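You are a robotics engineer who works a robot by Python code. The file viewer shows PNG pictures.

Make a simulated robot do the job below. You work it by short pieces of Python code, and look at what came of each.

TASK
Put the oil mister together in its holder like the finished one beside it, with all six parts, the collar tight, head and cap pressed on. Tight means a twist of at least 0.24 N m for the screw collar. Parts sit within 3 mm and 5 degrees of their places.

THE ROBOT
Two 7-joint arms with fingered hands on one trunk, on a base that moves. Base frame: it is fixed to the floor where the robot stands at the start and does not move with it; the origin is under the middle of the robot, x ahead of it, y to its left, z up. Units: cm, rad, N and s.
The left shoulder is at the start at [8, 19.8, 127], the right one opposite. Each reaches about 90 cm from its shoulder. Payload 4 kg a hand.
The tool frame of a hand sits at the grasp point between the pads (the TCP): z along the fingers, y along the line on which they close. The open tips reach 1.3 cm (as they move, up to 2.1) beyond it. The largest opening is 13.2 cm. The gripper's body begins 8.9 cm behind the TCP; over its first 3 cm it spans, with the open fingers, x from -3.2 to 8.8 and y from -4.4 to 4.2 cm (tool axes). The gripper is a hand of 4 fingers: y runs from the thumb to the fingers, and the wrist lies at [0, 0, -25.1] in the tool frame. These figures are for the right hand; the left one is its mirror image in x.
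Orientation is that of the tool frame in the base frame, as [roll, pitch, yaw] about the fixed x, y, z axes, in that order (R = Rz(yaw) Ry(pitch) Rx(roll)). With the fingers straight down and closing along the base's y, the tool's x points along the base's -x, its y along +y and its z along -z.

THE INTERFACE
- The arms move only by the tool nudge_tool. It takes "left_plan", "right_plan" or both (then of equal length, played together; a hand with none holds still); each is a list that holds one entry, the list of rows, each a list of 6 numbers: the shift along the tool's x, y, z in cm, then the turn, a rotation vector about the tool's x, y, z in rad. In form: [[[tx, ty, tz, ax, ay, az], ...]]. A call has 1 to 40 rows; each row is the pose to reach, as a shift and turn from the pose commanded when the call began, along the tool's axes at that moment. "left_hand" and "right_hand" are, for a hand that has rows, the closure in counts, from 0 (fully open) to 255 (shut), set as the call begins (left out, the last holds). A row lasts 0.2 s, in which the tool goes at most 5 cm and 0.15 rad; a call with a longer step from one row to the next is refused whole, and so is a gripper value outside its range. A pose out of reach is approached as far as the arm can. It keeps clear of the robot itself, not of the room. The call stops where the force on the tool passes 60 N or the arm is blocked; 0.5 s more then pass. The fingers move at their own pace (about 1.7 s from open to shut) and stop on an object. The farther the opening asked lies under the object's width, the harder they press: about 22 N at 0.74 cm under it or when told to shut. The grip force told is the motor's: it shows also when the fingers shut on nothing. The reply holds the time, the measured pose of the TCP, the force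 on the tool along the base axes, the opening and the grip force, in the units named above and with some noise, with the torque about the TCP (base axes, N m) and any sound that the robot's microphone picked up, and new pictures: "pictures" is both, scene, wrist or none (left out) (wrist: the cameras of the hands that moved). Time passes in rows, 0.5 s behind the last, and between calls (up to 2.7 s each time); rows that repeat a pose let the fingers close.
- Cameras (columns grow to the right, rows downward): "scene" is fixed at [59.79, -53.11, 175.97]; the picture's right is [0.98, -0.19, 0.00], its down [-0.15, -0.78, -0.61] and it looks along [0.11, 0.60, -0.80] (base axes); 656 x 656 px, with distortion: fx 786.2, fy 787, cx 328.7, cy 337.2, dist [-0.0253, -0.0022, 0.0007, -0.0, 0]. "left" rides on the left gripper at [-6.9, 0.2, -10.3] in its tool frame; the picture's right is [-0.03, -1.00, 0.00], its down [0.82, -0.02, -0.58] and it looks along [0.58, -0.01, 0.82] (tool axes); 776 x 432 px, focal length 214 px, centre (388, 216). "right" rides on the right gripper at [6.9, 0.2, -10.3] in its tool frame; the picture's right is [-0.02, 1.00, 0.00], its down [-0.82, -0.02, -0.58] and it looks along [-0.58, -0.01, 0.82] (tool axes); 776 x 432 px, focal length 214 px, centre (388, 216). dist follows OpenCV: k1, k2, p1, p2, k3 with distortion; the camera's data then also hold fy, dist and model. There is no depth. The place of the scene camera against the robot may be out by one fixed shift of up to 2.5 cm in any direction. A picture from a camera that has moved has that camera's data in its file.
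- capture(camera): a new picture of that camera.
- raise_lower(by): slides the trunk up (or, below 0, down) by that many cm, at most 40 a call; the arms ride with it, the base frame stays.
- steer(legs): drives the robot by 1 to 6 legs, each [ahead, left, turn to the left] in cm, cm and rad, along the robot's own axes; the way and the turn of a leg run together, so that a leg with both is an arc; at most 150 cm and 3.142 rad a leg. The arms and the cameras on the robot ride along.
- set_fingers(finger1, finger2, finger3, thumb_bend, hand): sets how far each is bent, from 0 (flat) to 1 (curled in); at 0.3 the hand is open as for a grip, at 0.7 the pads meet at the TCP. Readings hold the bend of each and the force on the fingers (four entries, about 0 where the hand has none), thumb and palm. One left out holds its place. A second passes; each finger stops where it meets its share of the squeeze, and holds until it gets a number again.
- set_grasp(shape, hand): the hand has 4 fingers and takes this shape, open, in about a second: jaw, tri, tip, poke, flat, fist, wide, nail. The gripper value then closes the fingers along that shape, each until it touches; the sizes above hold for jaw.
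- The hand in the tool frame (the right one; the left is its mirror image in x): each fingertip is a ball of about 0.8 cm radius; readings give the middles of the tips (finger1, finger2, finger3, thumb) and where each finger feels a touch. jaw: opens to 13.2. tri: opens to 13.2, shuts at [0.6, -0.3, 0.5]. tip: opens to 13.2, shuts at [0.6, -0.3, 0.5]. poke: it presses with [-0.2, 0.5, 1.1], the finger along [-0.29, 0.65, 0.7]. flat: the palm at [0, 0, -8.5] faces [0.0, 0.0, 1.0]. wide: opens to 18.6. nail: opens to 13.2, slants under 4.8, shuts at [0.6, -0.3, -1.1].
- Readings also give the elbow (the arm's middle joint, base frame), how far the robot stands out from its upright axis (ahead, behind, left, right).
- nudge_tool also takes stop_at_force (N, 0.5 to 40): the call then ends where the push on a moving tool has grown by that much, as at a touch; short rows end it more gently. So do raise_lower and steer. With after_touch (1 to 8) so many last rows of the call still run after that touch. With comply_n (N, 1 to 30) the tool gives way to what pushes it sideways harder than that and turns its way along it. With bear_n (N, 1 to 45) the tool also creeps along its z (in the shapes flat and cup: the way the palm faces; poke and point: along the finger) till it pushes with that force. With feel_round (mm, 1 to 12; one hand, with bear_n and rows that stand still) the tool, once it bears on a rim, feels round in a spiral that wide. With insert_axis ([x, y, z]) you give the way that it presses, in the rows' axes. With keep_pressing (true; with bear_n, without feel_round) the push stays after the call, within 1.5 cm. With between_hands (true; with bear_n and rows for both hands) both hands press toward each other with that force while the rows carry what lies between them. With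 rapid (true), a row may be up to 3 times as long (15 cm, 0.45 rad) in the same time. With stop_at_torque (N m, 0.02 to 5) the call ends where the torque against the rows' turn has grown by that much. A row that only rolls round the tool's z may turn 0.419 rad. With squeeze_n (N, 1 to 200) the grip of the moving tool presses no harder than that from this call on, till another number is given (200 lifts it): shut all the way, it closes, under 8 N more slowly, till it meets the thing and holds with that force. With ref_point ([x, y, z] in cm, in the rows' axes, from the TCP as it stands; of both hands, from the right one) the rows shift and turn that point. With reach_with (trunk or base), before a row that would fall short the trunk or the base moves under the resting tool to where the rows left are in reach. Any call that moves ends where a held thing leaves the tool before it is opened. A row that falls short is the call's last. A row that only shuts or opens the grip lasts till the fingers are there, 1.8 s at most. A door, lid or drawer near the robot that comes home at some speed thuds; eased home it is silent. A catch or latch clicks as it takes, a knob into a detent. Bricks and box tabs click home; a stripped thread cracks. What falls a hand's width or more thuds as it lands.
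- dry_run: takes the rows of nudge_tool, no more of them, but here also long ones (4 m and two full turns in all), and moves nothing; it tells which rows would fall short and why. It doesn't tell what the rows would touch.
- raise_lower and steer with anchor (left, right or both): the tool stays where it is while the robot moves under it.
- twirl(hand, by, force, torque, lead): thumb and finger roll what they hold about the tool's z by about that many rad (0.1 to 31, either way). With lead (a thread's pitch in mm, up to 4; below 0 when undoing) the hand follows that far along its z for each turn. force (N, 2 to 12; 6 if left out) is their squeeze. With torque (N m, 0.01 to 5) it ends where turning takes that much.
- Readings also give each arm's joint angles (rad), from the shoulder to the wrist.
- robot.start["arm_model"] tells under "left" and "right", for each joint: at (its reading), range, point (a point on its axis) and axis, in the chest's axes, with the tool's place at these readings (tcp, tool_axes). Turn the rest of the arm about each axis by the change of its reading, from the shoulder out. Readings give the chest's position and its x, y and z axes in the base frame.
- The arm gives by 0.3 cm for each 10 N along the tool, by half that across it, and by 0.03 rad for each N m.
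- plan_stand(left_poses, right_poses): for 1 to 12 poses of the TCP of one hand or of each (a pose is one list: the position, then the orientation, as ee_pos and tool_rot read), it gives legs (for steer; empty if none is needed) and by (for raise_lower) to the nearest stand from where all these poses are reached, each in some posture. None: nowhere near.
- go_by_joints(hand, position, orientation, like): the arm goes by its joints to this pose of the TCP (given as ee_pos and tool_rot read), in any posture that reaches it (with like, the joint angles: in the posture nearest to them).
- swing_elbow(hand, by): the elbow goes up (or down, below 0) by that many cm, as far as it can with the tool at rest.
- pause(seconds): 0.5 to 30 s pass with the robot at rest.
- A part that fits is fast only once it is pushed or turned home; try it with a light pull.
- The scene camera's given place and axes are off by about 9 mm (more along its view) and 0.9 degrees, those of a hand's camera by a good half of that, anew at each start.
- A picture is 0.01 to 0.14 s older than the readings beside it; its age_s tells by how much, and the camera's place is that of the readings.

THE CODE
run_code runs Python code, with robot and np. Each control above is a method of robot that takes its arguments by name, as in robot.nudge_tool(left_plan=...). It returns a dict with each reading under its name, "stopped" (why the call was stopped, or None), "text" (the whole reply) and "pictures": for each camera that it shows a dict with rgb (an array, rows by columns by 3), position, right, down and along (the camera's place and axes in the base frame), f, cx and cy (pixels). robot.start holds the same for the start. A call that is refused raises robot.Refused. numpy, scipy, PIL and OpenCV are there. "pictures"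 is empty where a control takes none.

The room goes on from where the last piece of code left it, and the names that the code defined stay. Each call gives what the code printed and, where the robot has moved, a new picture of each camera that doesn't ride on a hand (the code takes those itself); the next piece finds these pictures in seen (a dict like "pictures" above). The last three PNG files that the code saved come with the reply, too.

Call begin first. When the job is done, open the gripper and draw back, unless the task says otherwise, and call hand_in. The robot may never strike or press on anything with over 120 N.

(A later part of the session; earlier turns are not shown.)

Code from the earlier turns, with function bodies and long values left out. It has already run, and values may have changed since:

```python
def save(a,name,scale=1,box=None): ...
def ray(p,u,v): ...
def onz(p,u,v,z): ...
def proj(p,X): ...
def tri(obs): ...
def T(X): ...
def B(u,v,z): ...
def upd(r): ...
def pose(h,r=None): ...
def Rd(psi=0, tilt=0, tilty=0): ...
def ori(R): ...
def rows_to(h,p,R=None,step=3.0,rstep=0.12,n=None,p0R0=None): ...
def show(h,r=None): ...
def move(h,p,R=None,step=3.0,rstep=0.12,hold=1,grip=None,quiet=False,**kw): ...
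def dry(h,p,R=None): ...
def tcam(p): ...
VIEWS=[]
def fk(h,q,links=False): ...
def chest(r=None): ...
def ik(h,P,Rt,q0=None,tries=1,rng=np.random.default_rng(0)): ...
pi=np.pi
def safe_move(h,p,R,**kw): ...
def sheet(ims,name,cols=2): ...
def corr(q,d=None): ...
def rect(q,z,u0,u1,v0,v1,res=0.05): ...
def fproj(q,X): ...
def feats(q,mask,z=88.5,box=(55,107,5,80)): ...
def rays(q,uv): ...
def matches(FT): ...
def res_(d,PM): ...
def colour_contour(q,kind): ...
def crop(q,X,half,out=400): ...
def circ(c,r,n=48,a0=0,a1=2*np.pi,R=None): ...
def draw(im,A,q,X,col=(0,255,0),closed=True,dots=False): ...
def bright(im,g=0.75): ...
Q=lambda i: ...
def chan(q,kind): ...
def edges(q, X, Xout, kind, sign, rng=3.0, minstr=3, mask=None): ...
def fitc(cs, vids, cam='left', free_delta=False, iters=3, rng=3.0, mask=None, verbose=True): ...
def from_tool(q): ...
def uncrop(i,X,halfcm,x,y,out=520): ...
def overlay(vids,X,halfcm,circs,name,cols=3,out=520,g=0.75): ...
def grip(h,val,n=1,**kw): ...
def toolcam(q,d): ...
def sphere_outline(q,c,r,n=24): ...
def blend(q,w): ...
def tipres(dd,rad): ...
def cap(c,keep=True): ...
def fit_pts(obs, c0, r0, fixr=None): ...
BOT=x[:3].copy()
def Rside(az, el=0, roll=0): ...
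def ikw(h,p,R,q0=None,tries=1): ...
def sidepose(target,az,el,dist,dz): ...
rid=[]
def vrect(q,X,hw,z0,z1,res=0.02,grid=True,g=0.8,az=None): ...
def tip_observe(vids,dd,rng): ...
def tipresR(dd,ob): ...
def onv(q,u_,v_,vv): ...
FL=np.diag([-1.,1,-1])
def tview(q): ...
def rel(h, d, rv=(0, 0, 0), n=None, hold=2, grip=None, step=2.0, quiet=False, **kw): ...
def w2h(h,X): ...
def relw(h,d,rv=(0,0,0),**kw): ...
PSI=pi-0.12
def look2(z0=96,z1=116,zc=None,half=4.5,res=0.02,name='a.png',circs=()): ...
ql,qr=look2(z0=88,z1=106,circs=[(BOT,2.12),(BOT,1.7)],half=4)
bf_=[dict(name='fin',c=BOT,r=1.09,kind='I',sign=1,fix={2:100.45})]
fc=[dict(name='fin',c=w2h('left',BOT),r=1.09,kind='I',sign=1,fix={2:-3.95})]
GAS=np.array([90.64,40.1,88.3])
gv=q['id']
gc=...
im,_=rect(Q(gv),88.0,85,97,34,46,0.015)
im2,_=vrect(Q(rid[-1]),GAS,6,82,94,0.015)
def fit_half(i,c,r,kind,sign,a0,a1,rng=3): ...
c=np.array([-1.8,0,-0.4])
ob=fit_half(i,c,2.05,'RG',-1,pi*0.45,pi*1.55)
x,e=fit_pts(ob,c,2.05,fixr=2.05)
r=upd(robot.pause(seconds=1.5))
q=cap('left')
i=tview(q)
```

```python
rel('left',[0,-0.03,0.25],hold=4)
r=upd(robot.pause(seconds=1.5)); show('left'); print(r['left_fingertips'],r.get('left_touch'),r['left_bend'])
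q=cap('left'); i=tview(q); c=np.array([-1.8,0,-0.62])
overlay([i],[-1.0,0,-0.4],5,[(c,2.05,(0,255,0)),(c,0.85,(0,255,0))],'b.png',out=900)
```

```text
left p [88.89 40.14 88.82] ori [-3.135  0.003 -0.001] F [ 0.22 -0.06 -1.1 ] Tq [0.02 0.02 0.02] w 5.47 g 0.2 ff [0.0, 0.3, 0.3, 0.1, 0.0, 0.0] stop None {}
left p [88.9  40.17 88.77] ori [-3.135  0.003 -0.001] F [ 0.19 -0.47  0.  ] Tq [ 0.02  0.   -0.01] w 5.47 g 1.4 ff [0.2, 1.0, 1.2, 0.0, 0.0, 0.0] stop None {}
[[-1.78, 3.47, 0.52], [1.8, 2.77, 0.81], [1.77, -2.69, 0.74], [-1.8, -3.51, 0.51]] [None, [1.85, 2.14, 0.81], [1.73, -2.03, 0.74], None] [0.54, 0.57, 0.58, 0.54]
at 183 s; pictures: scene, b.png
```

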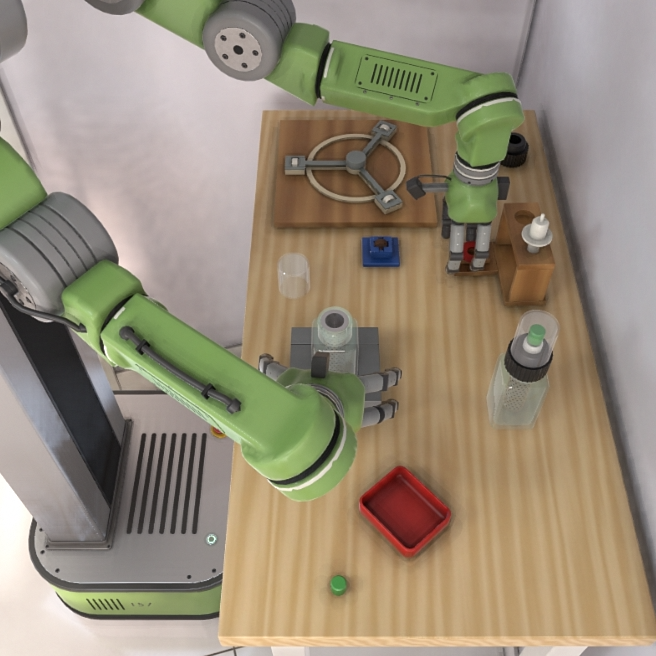

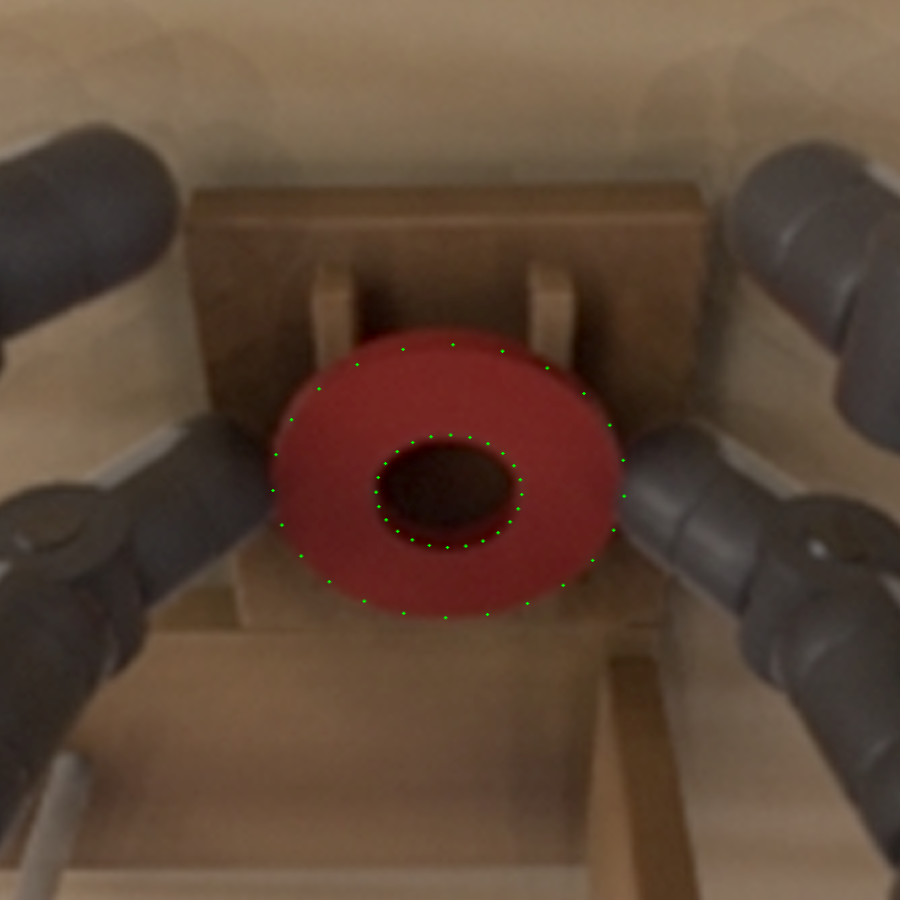

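```python
r=upd(robot.pause(seconds=2)); show('left')
if min(r['left_finger forces'][1:3])<2:
    rel('left',[0,0,0],squeeze_n=10,quiet=True)
    r=upd(robot.set_fingers(finger2=0.7,finger3=0.7,hand='left')); show('left')
    r=upd(robot.pause(seconds=1.5)); show('left')
print(r['left_fingertips'],r.get('left_touch'),r['left_bend'])
relw('left',[0,0,2],step=0.5,stop_at_force=4)
q=cap('left'); i=tview(q)
overlay([i],[-1.0,0,-0.4],5,[(c,2.05,(0,255,0)),(c,0.85,(0,255,0))],'b.png',out=900)
```

```text
left p [88.9  40.17 88.77] ori [-3.135  0.003 -0.001] F [-0.31  0.04  0.7 ] Tq [ 0.   -0.01  0.03] w 5.47 g 1.2 ff [0.0, 1.0, 1.1, 0.0, 0.1, 0.1] stop None {}
left p [88.95 40.01 88.87] ori [-3.135  0.003 -0.001] F [-0.13  0.69  1.  ] Tq [ 0.02 -0.04  0.01] w 5.47 g 2.4 ff [0.1, 2.7, 2.8, 0.1, 0.0, 0.0] stop None {}
left p [88.95 40.01 88.87] ori [-3.135  0.003 -0.001] F [-0.19  0.98  0.3 ] Tq [0.01 0.   0.02] w 5.47 g 3.1 ff [0.0, 2.6, 2.8, 0.0, 0.0, 0.0] stop None {}
[[-1.78, 3.47, 0.52], [1.79, 2.66, 0.85], [1.8, -2.58, 0.78], [-1.8, -3.51, 0.51]] [None, [2.0, 2.14, 0.82], [1.73, -1.93, 0.79], None] [0.54, 0.58, 0.58, 0.54]
left p [88.87 39.98 90.81] ori [-3.135  0.003 -0.001] F [-0.75  1.28 -0.6 ] Tq [ 0.05 -0.   -0.01] w 5.47 g 2.6 ff [0.0, 2.6, 2.6, 0.0, 0.0, 0.0] stop None {}
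at 190 s; pictures: scene, b.png
```

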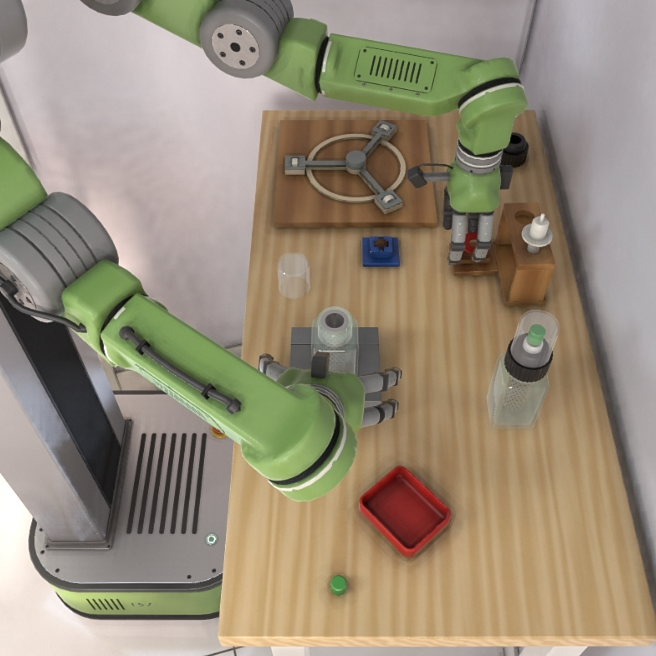

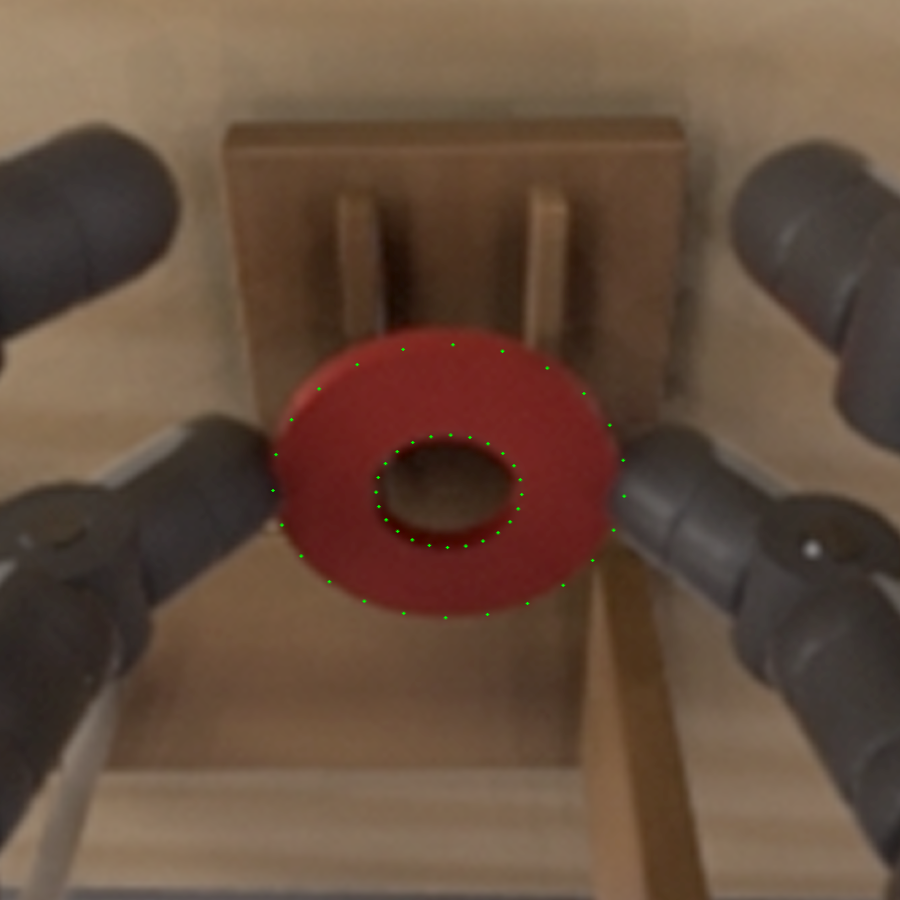

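```python
BOT=np.array([70.13,17.5,100.45])
def tcp_for(X,R,ch): return np.array(X)-R@FL@np.array(ch,float)
relw('left',[-2,0,5],step=1.5,quiet=True)
safe_move('left',[84,38,105],Rd(pi),quiet=True,step=2)
R=Rd(PSI); p=tcp_for(BOT+[0,0,3],R,[-1.8,0.02,-1.02])
safe_move('left',p+[0,0,0.5],R,step=2,quiet=True)
safe_move('left',p-[0,0,1.6],R,step=1,hold=3); upd(robot.pause(seconds=0.5))
ql,qr=look2(z0=96,z1=108,res=0.0125,circs=[(BOT,2.12),(BOT,1.1)],half=4,zc=101)
```

```text
left p [ 68.45  17.76 102.75] ori [3.025 0.003 0.007] F [-0.51 -0.51  0.  ] Tq [-0.02  0.03 -0.01] w 5.47 g 2.4 ff [0.1, 2.5, 2.5, 0.1, 0.1, 0.1] stop None {}
at 198 s; pictures: scene, a.png
```

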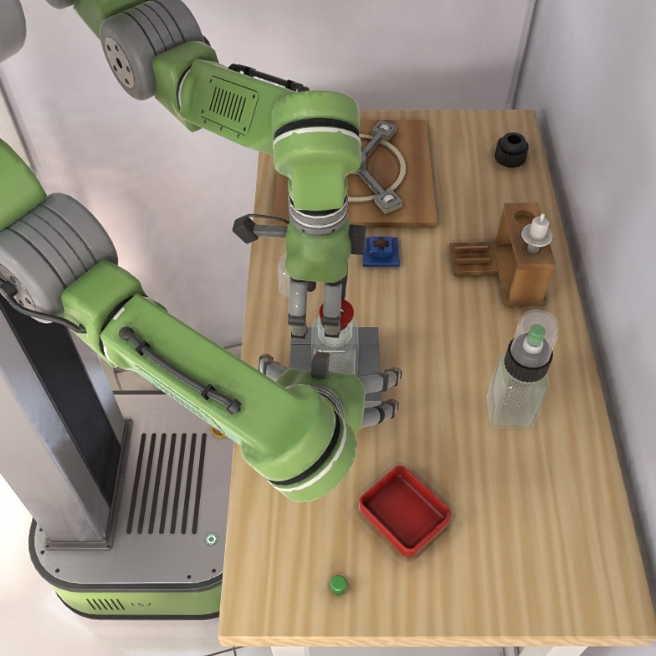

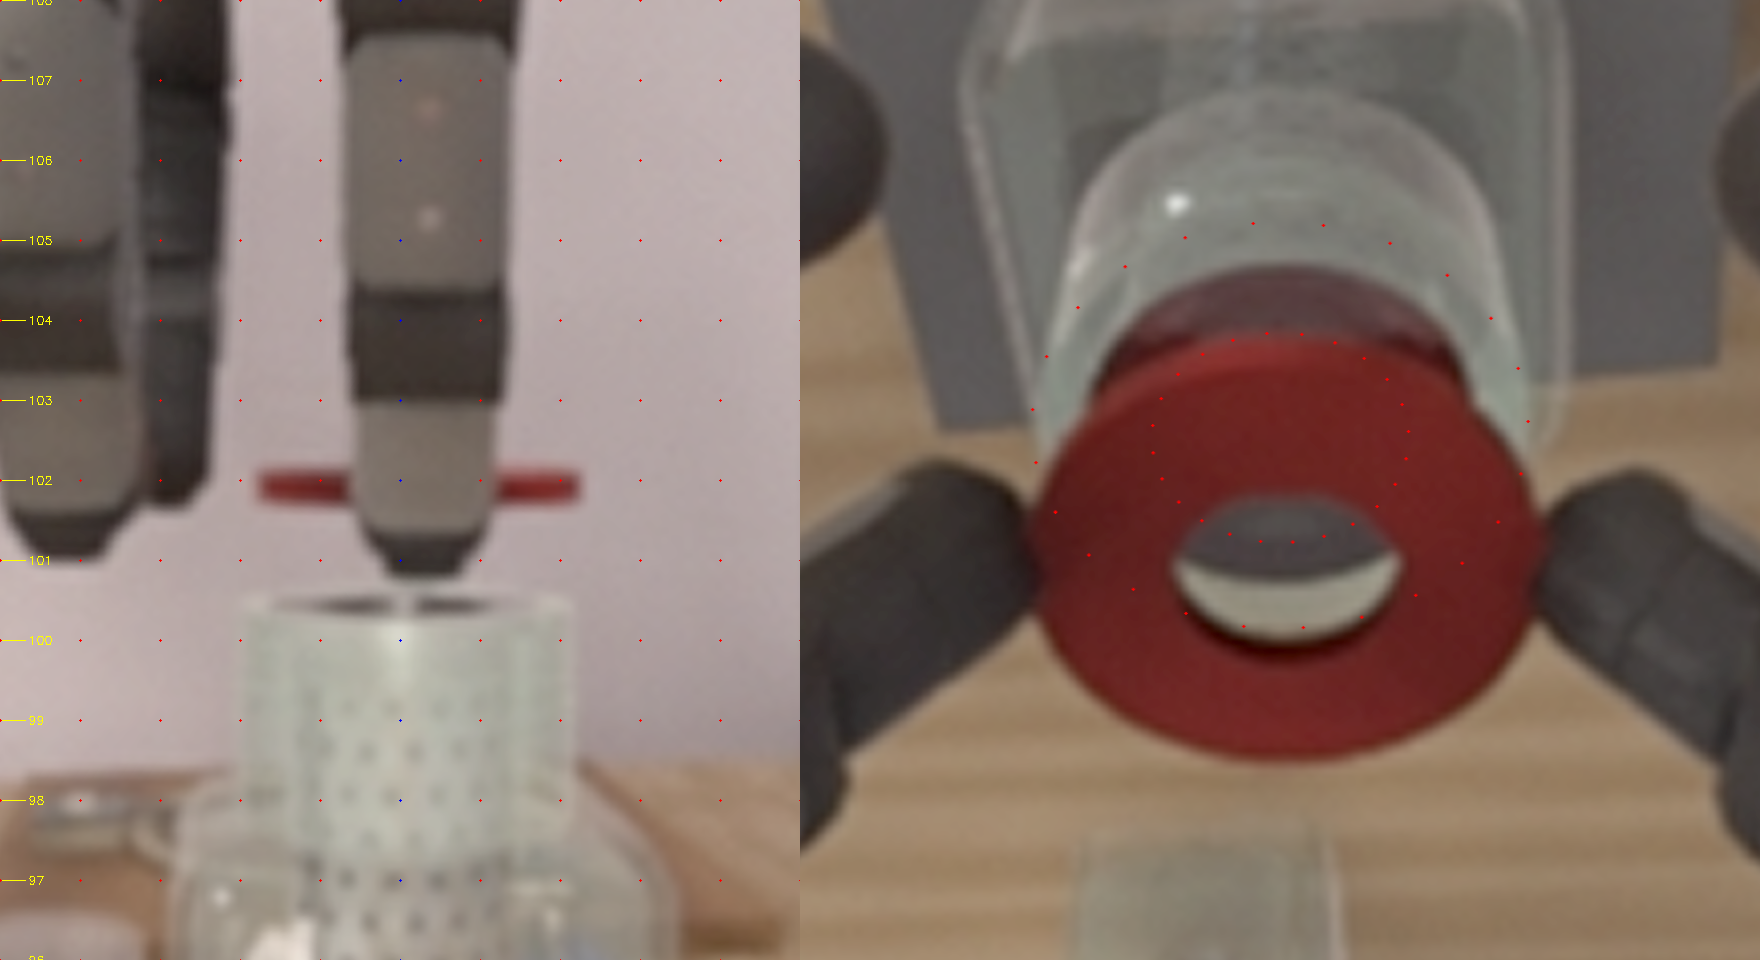

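```python
E=np.array([np.cos(-0.12),np.sin(-0.12),0]); N=np.array([-E[1],E[0],0])
relw('left',-0.14*E+[0,0,-0.6],step=0.3,quiet=True)
r=relw('left',[0,0,-0.62],step=0.08,stop_at_force=2.5)
ql,qr=look2(z0=96,z1=108,res=0.0125,circs=[(BOT,2.12)],half=4,zc=101)
```

```text
left p [ 68.53  17.65 101.68] ori [3.025 0.003 0.007] F [-0.23  0.16  0.1 ] Tq [0.01 0.04 0.  ] w 5.47 g 2.2 ff [0.0, 2.3, 2.5, 0.1, 0.1, 0.0] stop None {}
at 201 s; pictures: scene, a.png
```

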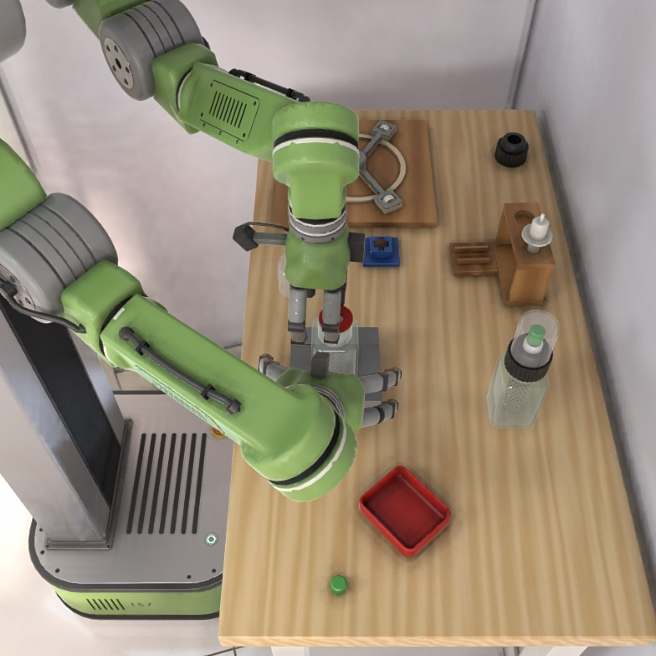

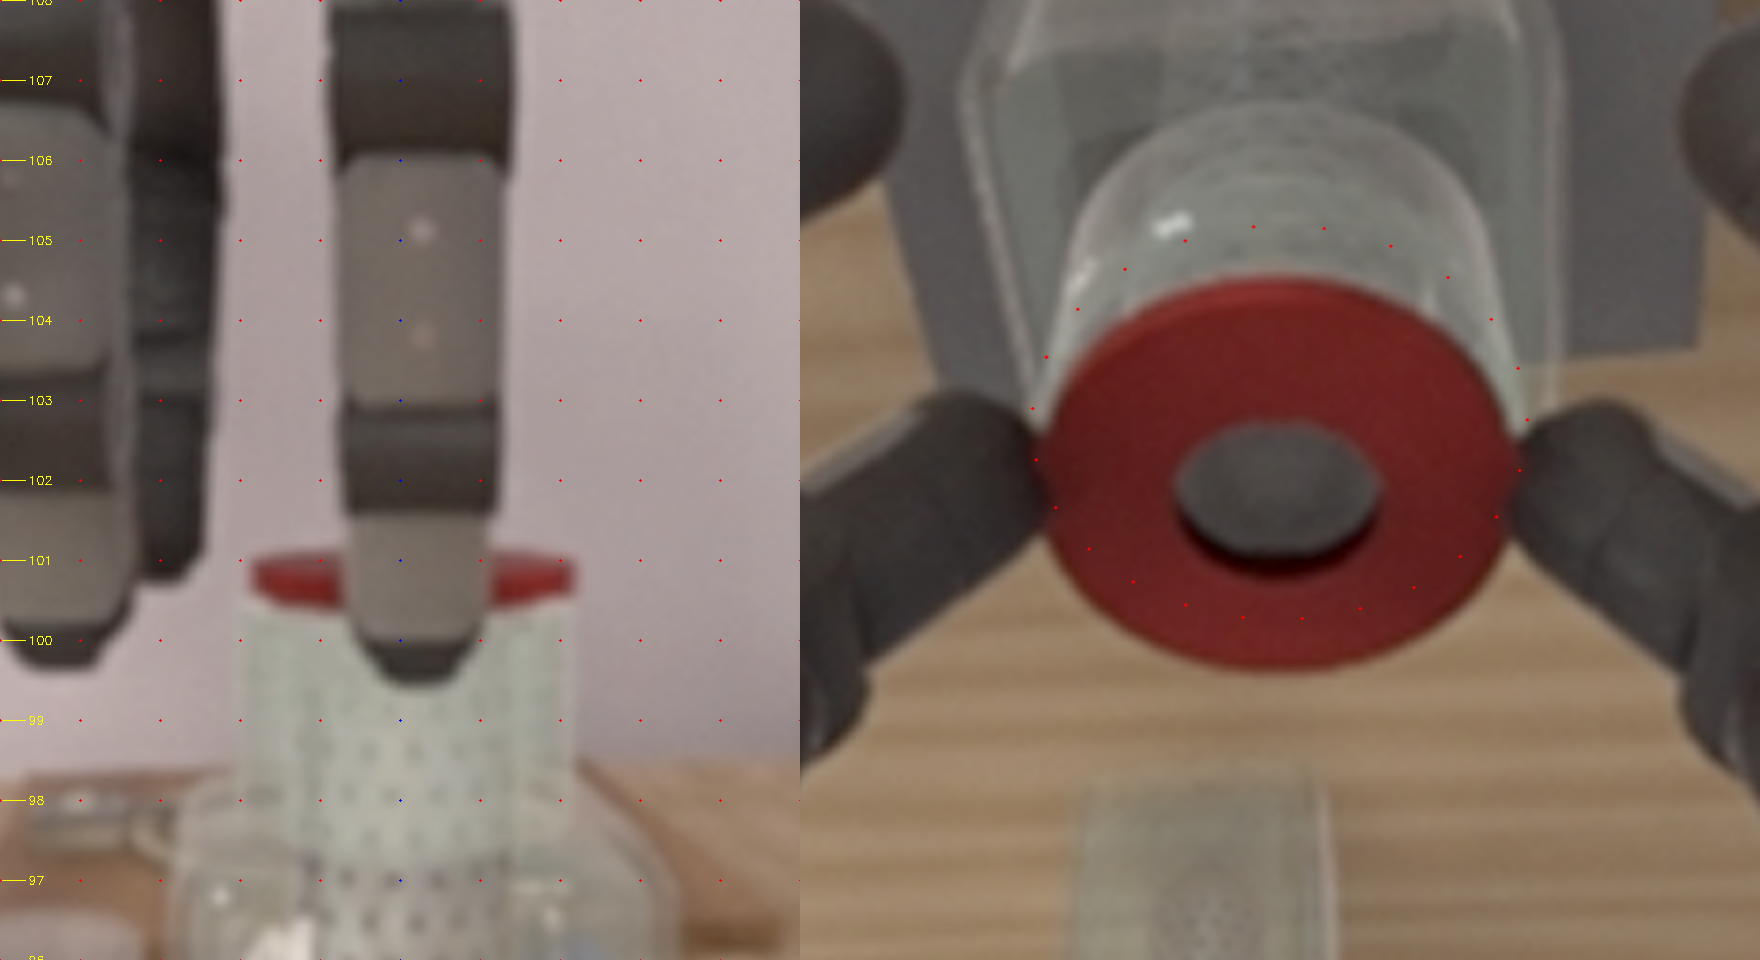

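```python
relw('left',-0.06*E+[0,0,-0.06],hold=3)
r=upd(robot.set_fingers(finger2=0.535,finger3=0.535,hand='left')); show('left')
relw('left',[0,0,2.5],step=0.6)
ql,qr=look2(z0=96,z1=108,res=0.0125,circs=[(BOT,2.12)],half=4,zc=101)
```

```text
left p [ 68.38  17.79 101.58] ori [3.025 0.003 0.007] F [-0.6   1.52  0.3 ] Tq [-0.01 -0.01  0.  ] w 5.47 g 2.7 ff [0.0, 2.2, 2.5, 0.0, 0.0, 0.0] stop None {}
left p [ 68.37  17.79 101.58] ori [3.025 0.003 0.007] F [-0.15  0.28 -0.5 ] Tq [0.01 0.02 0.  ] w 5.47 g 0.0 ff [0.1, 0.0, 0.0, 0.0, 0.0, 0.0] stop None {}
left p [ 68.36  17.67 104.08] ori [3.025 0.003 0.007] F [ 0.98 -0.32  0.8 ] Tq [ 0.04 -0.02 -0.01] w 5.47 g 0.0 ff [0.0, 0.0, 0.0, 0.0, 0.1, 0.0] stop None {}
at 205 s; pictures: scene, a.png
```

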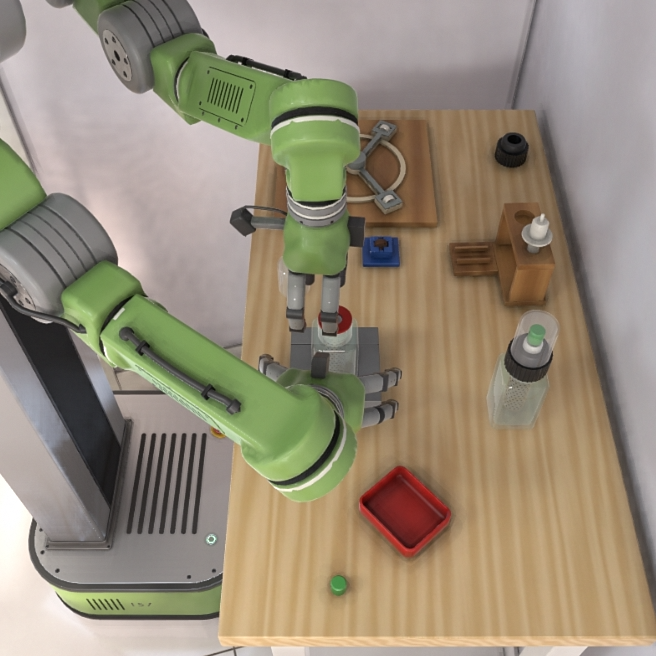

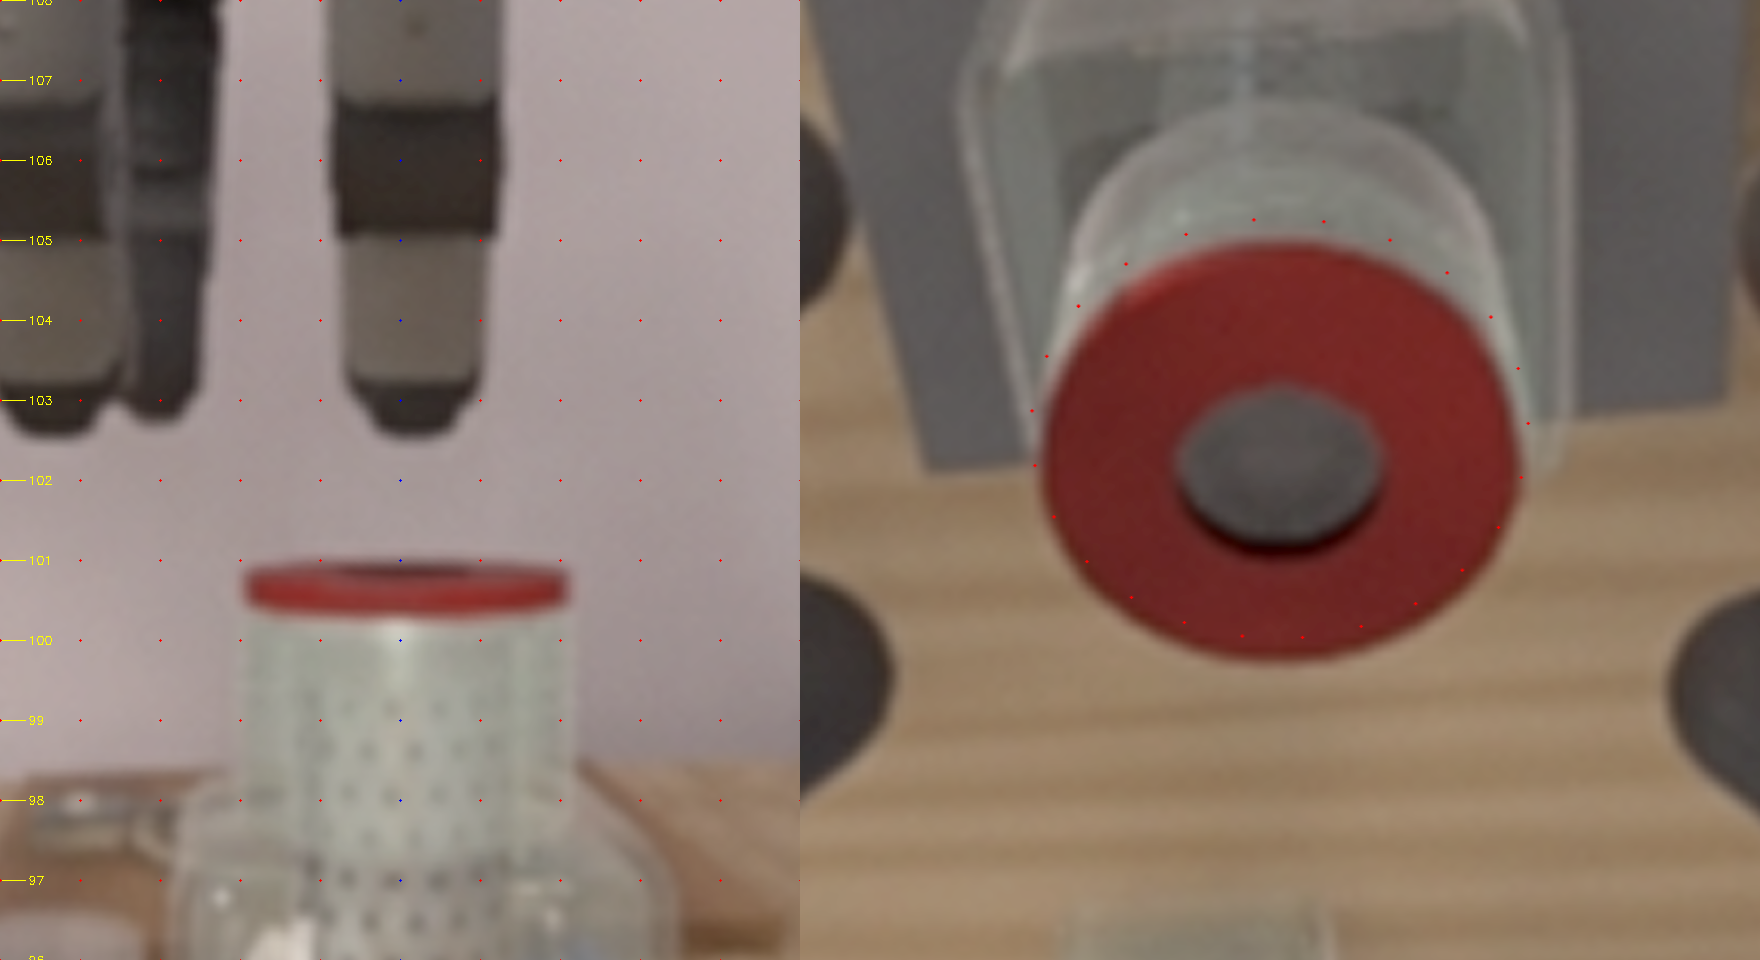

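```python
relw('left',[0,0,4],step=2,quiet=True)
upd(robot.set_grasp(shape='jaw',hand='left'))
safe_move('left',[80,32,108],Rd(pi),quiet=True,grip=100)
pid=[]
for p,R in [([88,34.2,98],Rd(pi,0.45)),([89,36,106],Rd(pi-0.5)),([94,44,106],Rd(pi/2)),([96.8,42.5,101],Rd(pi/2,0.35))]:
    if safe_move('left',p,R,hold=3,stop_at_force=6) is not None:
        upd(robot.pause(seconds=0.5)); q=cap('left'); pid.append(q['id'])
PU=np.array([97.5,34.2,98])
ims=[vrect(Q(i),PU,4,85,104,0.02)[0] for i in pid]; sheet(ims,'a.png',4)
```

```text
left p [88.13 34.07 97.76] ori [-3.14   0.428  0.005] F [0.59 0.62 0.5 ] Tq [-0.02  0.01 -0.01] w 8.01 g 0.1 ff [0.1, 0.0, 0.1, 0.1, 0.0, 0.1] stop None {}
left p [ 88.98  36.19 106.01] ori [ 2.642  0.008 -0.002] F [-0.09  0.49  0.1 ] Tq [-0.02 -0.01 -0.01] w 8.01 g 0.0 ff [0.0, 0.0, 0.0, 0.0, 0.0, 0.1] stop None {}
left p [ 93.75  44.01 106.03] ori [ 1.567 -0.005  0.005] F [ 0.25 -0.26 -0.7 ] Tq [ 0.01 -0.01 -0.01] w 8.01 g 0.0 ff [0.0, 0.0, 0.1, 0.1, 0.0, 0.1] stop None {}
left p [ 96.83  42.29 101.26] ori [ 1.571  0.003 -0.347] F [0.89 0.68 0.5 ] Tq [ 0.01 -0.04  0.  ] w 8.01 g 0.2 ff [0.0, 0.0, 0.0, 0.0, 0.1, 0.1] stop None {}
at 230 s; pictures: scene, a.png
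```

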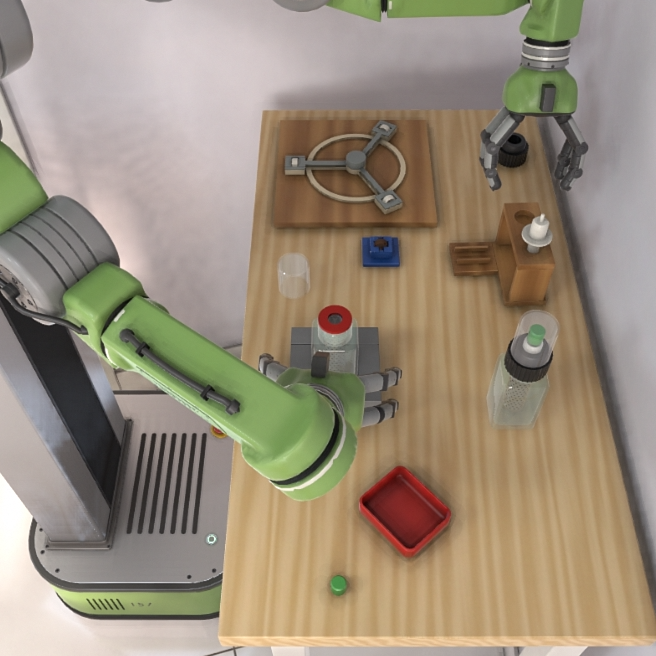

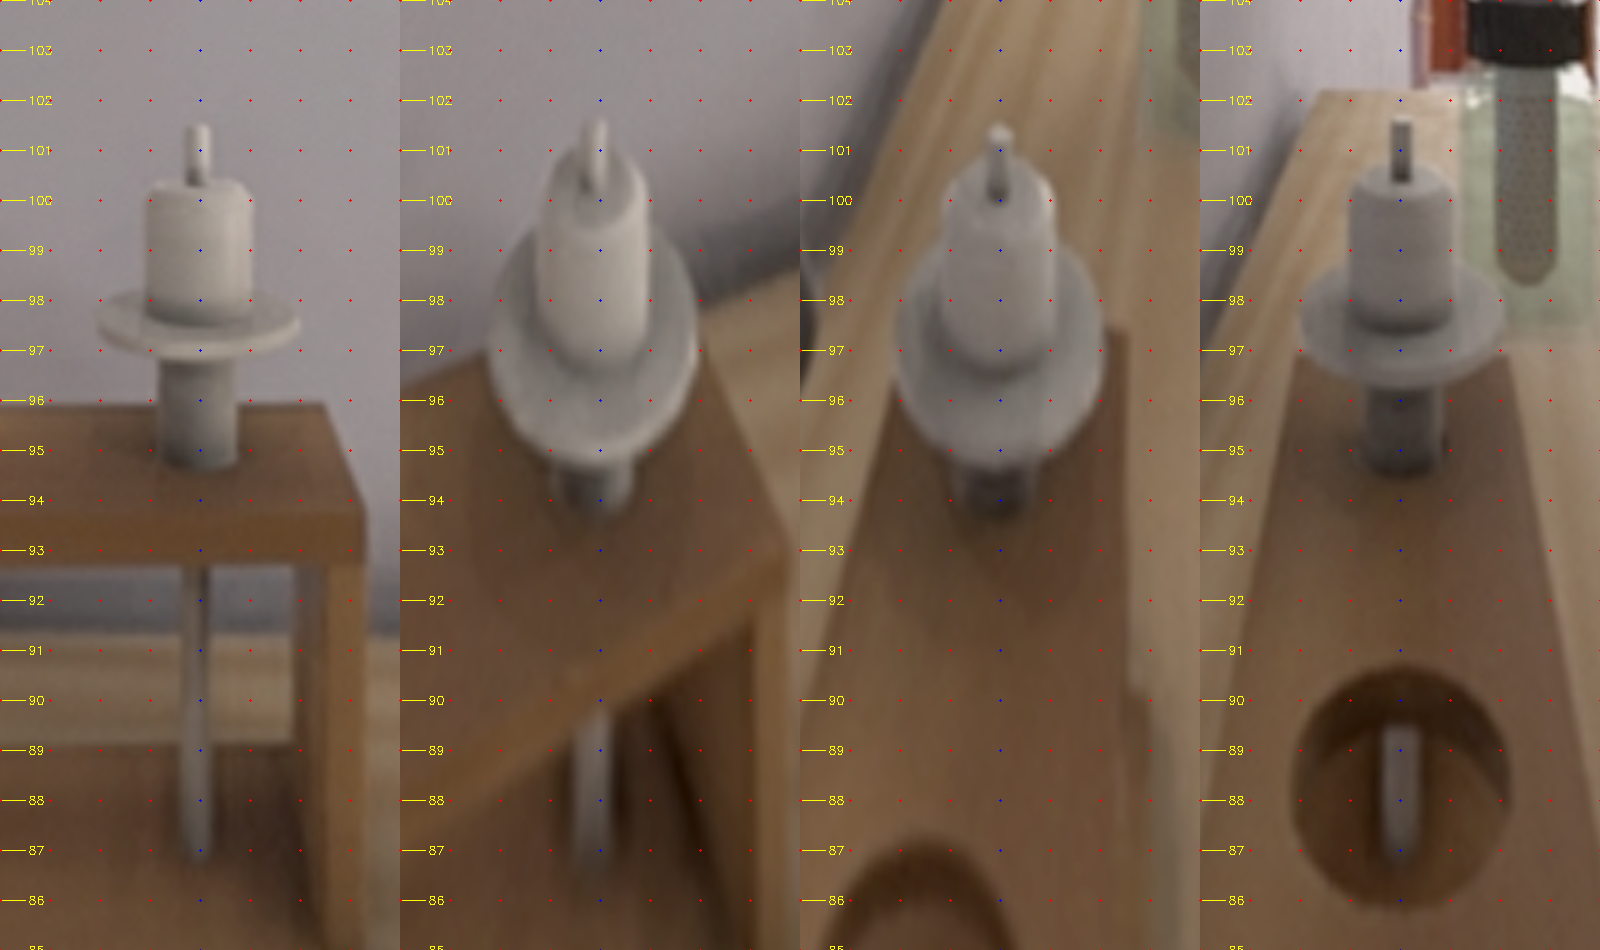

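```python
PU=np.array([97.5,34.25,97.65])
safe_move('left',[96.8,41,105.5],Rd(pi/2),quiet=True,grip=160)
print(dry('left',[97.5,34.25,113],Rd(pi/2)).split('\n')[0])
safe_move('left',[97.5,34.25,104],Rd(pi/2),quiet=True,stop_at_force=5)
safe_move('left',[97.5,34.25,100.5],Rd(pi/2),hold=3,step=1,stop_at_force=4)
q=cap('left'); i=tview(q); c=w2h('left',PU)
ob=fit_half(i,c,2.05,'B',-1,pi*0.35,pi*0.75)+fit_half(i,c,2.05,'B',-1,pi*1.25,pi*1.65)+fit_half(i,c-[0,0,0.0],2.05,'B',-1,-pi*0.35,pi*0.35)
x,e=fit_pts(ob,c,2.05,fixr=2.05); print(c,x,e)
overlay([i],c,4.5,[(x[:3],2.05,(0,255,0)),(c,2.05,(255,0,0)),(c+[0,0,2.5],1.1,(255,0,0)),(c+[0,0,3.85],0.25,(255,0,0))],'b.png',out=900)
```

```text
every row is in reach
left p [ 97.38  34.52 100.36] ori [ 1.571  0.004 -0.   ] F [-0.08 -0.12 -0.8 ] Tq [-0.04 -0.01 -0.01] w 5.0 g 0.1 ff [0.0, 0.1, 0.1, 0.0, 0.0, 0.0] stop None {}
[-0.27 -0.11 -2.71] [-0.06 -0.04 -2.51  2.05] 0.42896997556956007
at 237 s; pictures: scene, b.png
```

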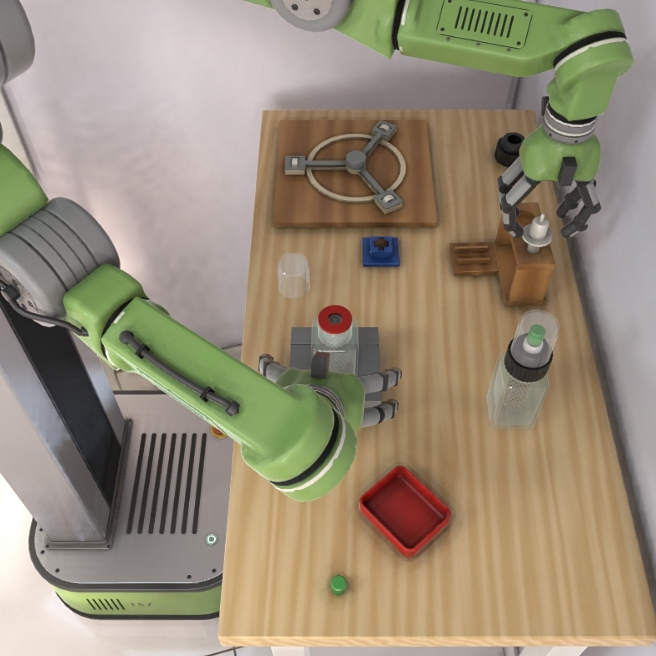

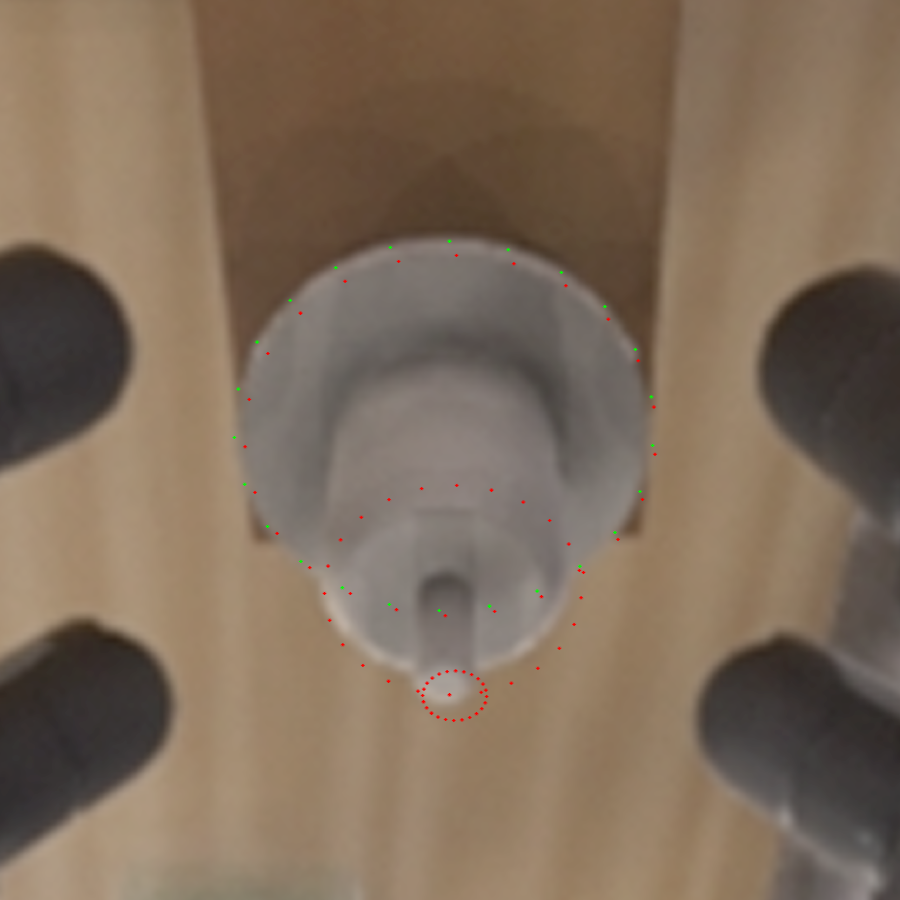

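```python
rel('left',[-0.2,-0.03,-2.34],step=0.8,stop_at_force=3)
q=cap('left'); i=tview(q); c=np.array([0,0,-0.38])
r=grip('left',255,8,squeeze_n=6); r=upd(robot.pause(seconds=1.0)); show('left'); print(r['left_fingertips'],r.get('left_touch'))
q=cap('left'); i2=tview(q)
overlay([i,i2],c,4.5,[(c,2.0,(255,0,0)),(c+[0,0,3.85],0.22,(255,0,0))],'b.png',out=800)
```

```text
left p [97.56 34.45 97.94] ori [ 1.569 -0.004  0.004] F [-0.55  0.2  -0.1 ] Tq [ 0.04 -0.01 -0.01] w 5.0 g 0.1 ff [0.0, 0.0, 0.1, 0.0, 0.0, 0.0] stop None {}
left p [97.43 34.42 98.  ] ori [ 1.571 -0.004  0.003] F [0.  0.  0.2] Tq [ 0.   -0.01 -0.03] w 2.39 g 4.2 ff [4.1, 3.0, 3.5, 0.0, 3.0, 0.1] stop None {}
[[-1.81, 1.75, 0.66], [1.79, 1.8, 0.55], [1.73, -2.01, 0.47], [-1.85, -2.04, 0.52]] [[-1.47, 1.28, 0.5], [1.41, 1.44, 0.42], [1.47, -1.62, 0.46], [-1.4, -1.51, 0.47]]
at 243 s; pictures: scene, b.png
```

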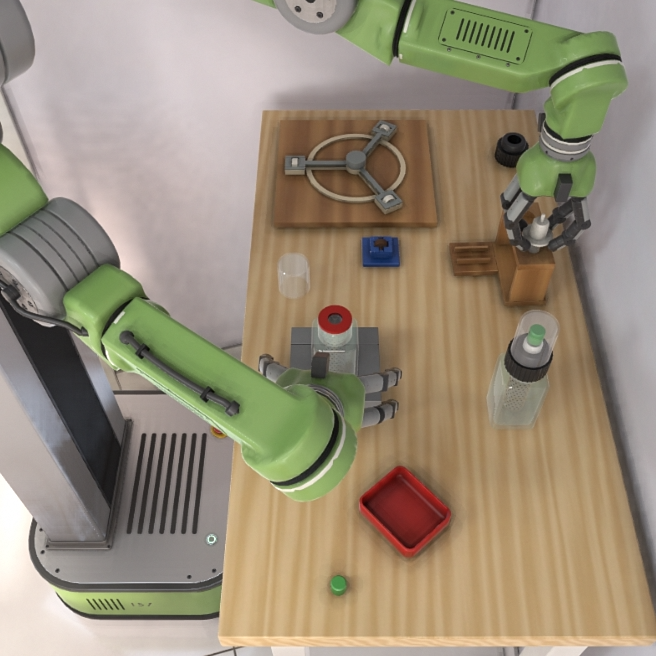

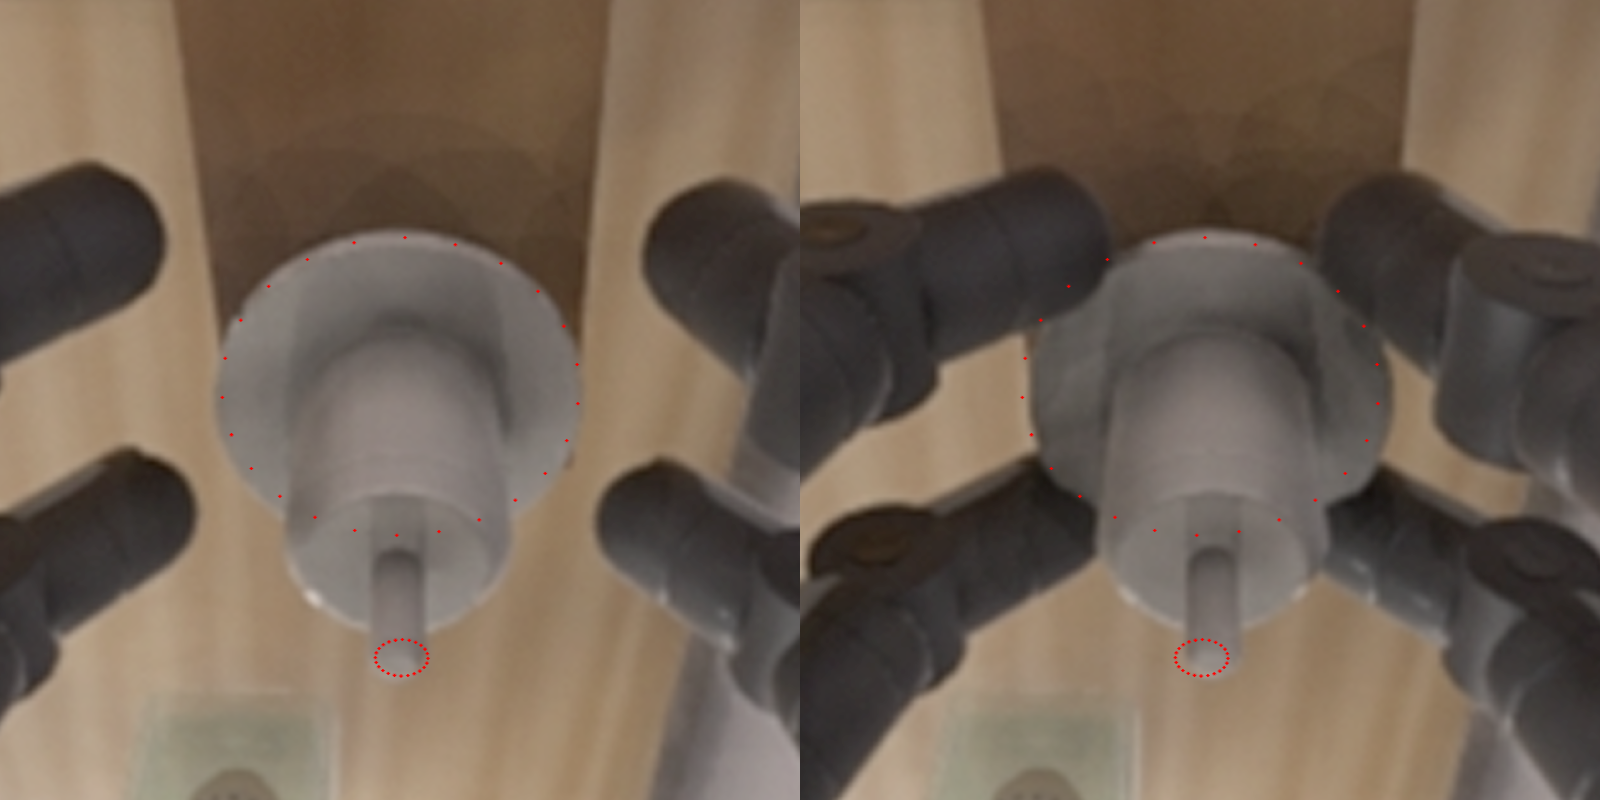

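```python
r=relw('left',[0,0,4],step=0.6,stop_at_force=5)
if not r['stopped']: r=relw('left',[0,0,6],step=1.0,stop_at_force=5)
if not r['stopped']: r=relw('left',[0,0,5.3],step=1.5)
q=cap('left'); i2=tview(q)
overlay([i2],c,4.5,[(c,2.0,(255,0,0)),(c+[0,0,3.85],0.22,(255,0,0))],'b.png',out=600)
if not r['stopped'] and min(r['left_finger forces'][:3])>1:
    safe_move('left',[86,34,113.3],Rd(pi/2+0.6),quiet=True,step=2)
    safe_move('left',[74,22,113.3],Rd(PSI),quiet=True,step=2)
    R=Rd(PSI); safe_move('left',tcp_for(np.r_[BOT[:2],113],R,[0,-0.13,0]),R,hold=3,step=1.5); upd(robot.pause(seconds=0.5))
    ql,qr=look2(z0=97,z1=113,res=0.0167,half=4,zc=102)
```

```text
left p [ 97.37  34.2  102.03] ori [ 1.569 -0.003  0.004] F [-0.3  -1.08 -0.4 ] Tq [-0.01  0.02  0.02] w 2.33 g 3.8 ff [3.5, 3.2, 3.3, 0.0, 3.4, 0.1] stop None {}
left p [ 97.3   34.27 108.2 ] ori [ 1.571 -0.002  0.002] F [-0.17  0.37 -0.4 ] Tq [-0.01  0.02  0.01] w 2.28 g 4.4 ff [3.8, 3.6, 4.0, 0.0, 3.5, 0.0] stop None {}
left p [ 97.51  34.19 113.48] ori [ 1.571 -0.002  0.002] F [-0.29 -0.06 -0.9 ] Tq [-0.02  0.02 -0.02] w 2.28 g 4.4 ff [3.8, 3.7, 3.9, 0.1, 3.5, 0.1] stop None {}
left p [ 70.13  17.21 113.05] ori [ 3.02  -0.001 -0.   ] F [ 0.37 -0.34 -0.1 ] Tq [0.01 0.01 0.  ] w 2.34 g 4.5 ff [4.3, 3.8, 4.2, 0.1, 3.8, 0.0] stop None {}
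at 257 s; pictures: scene, b.png, a.png
```

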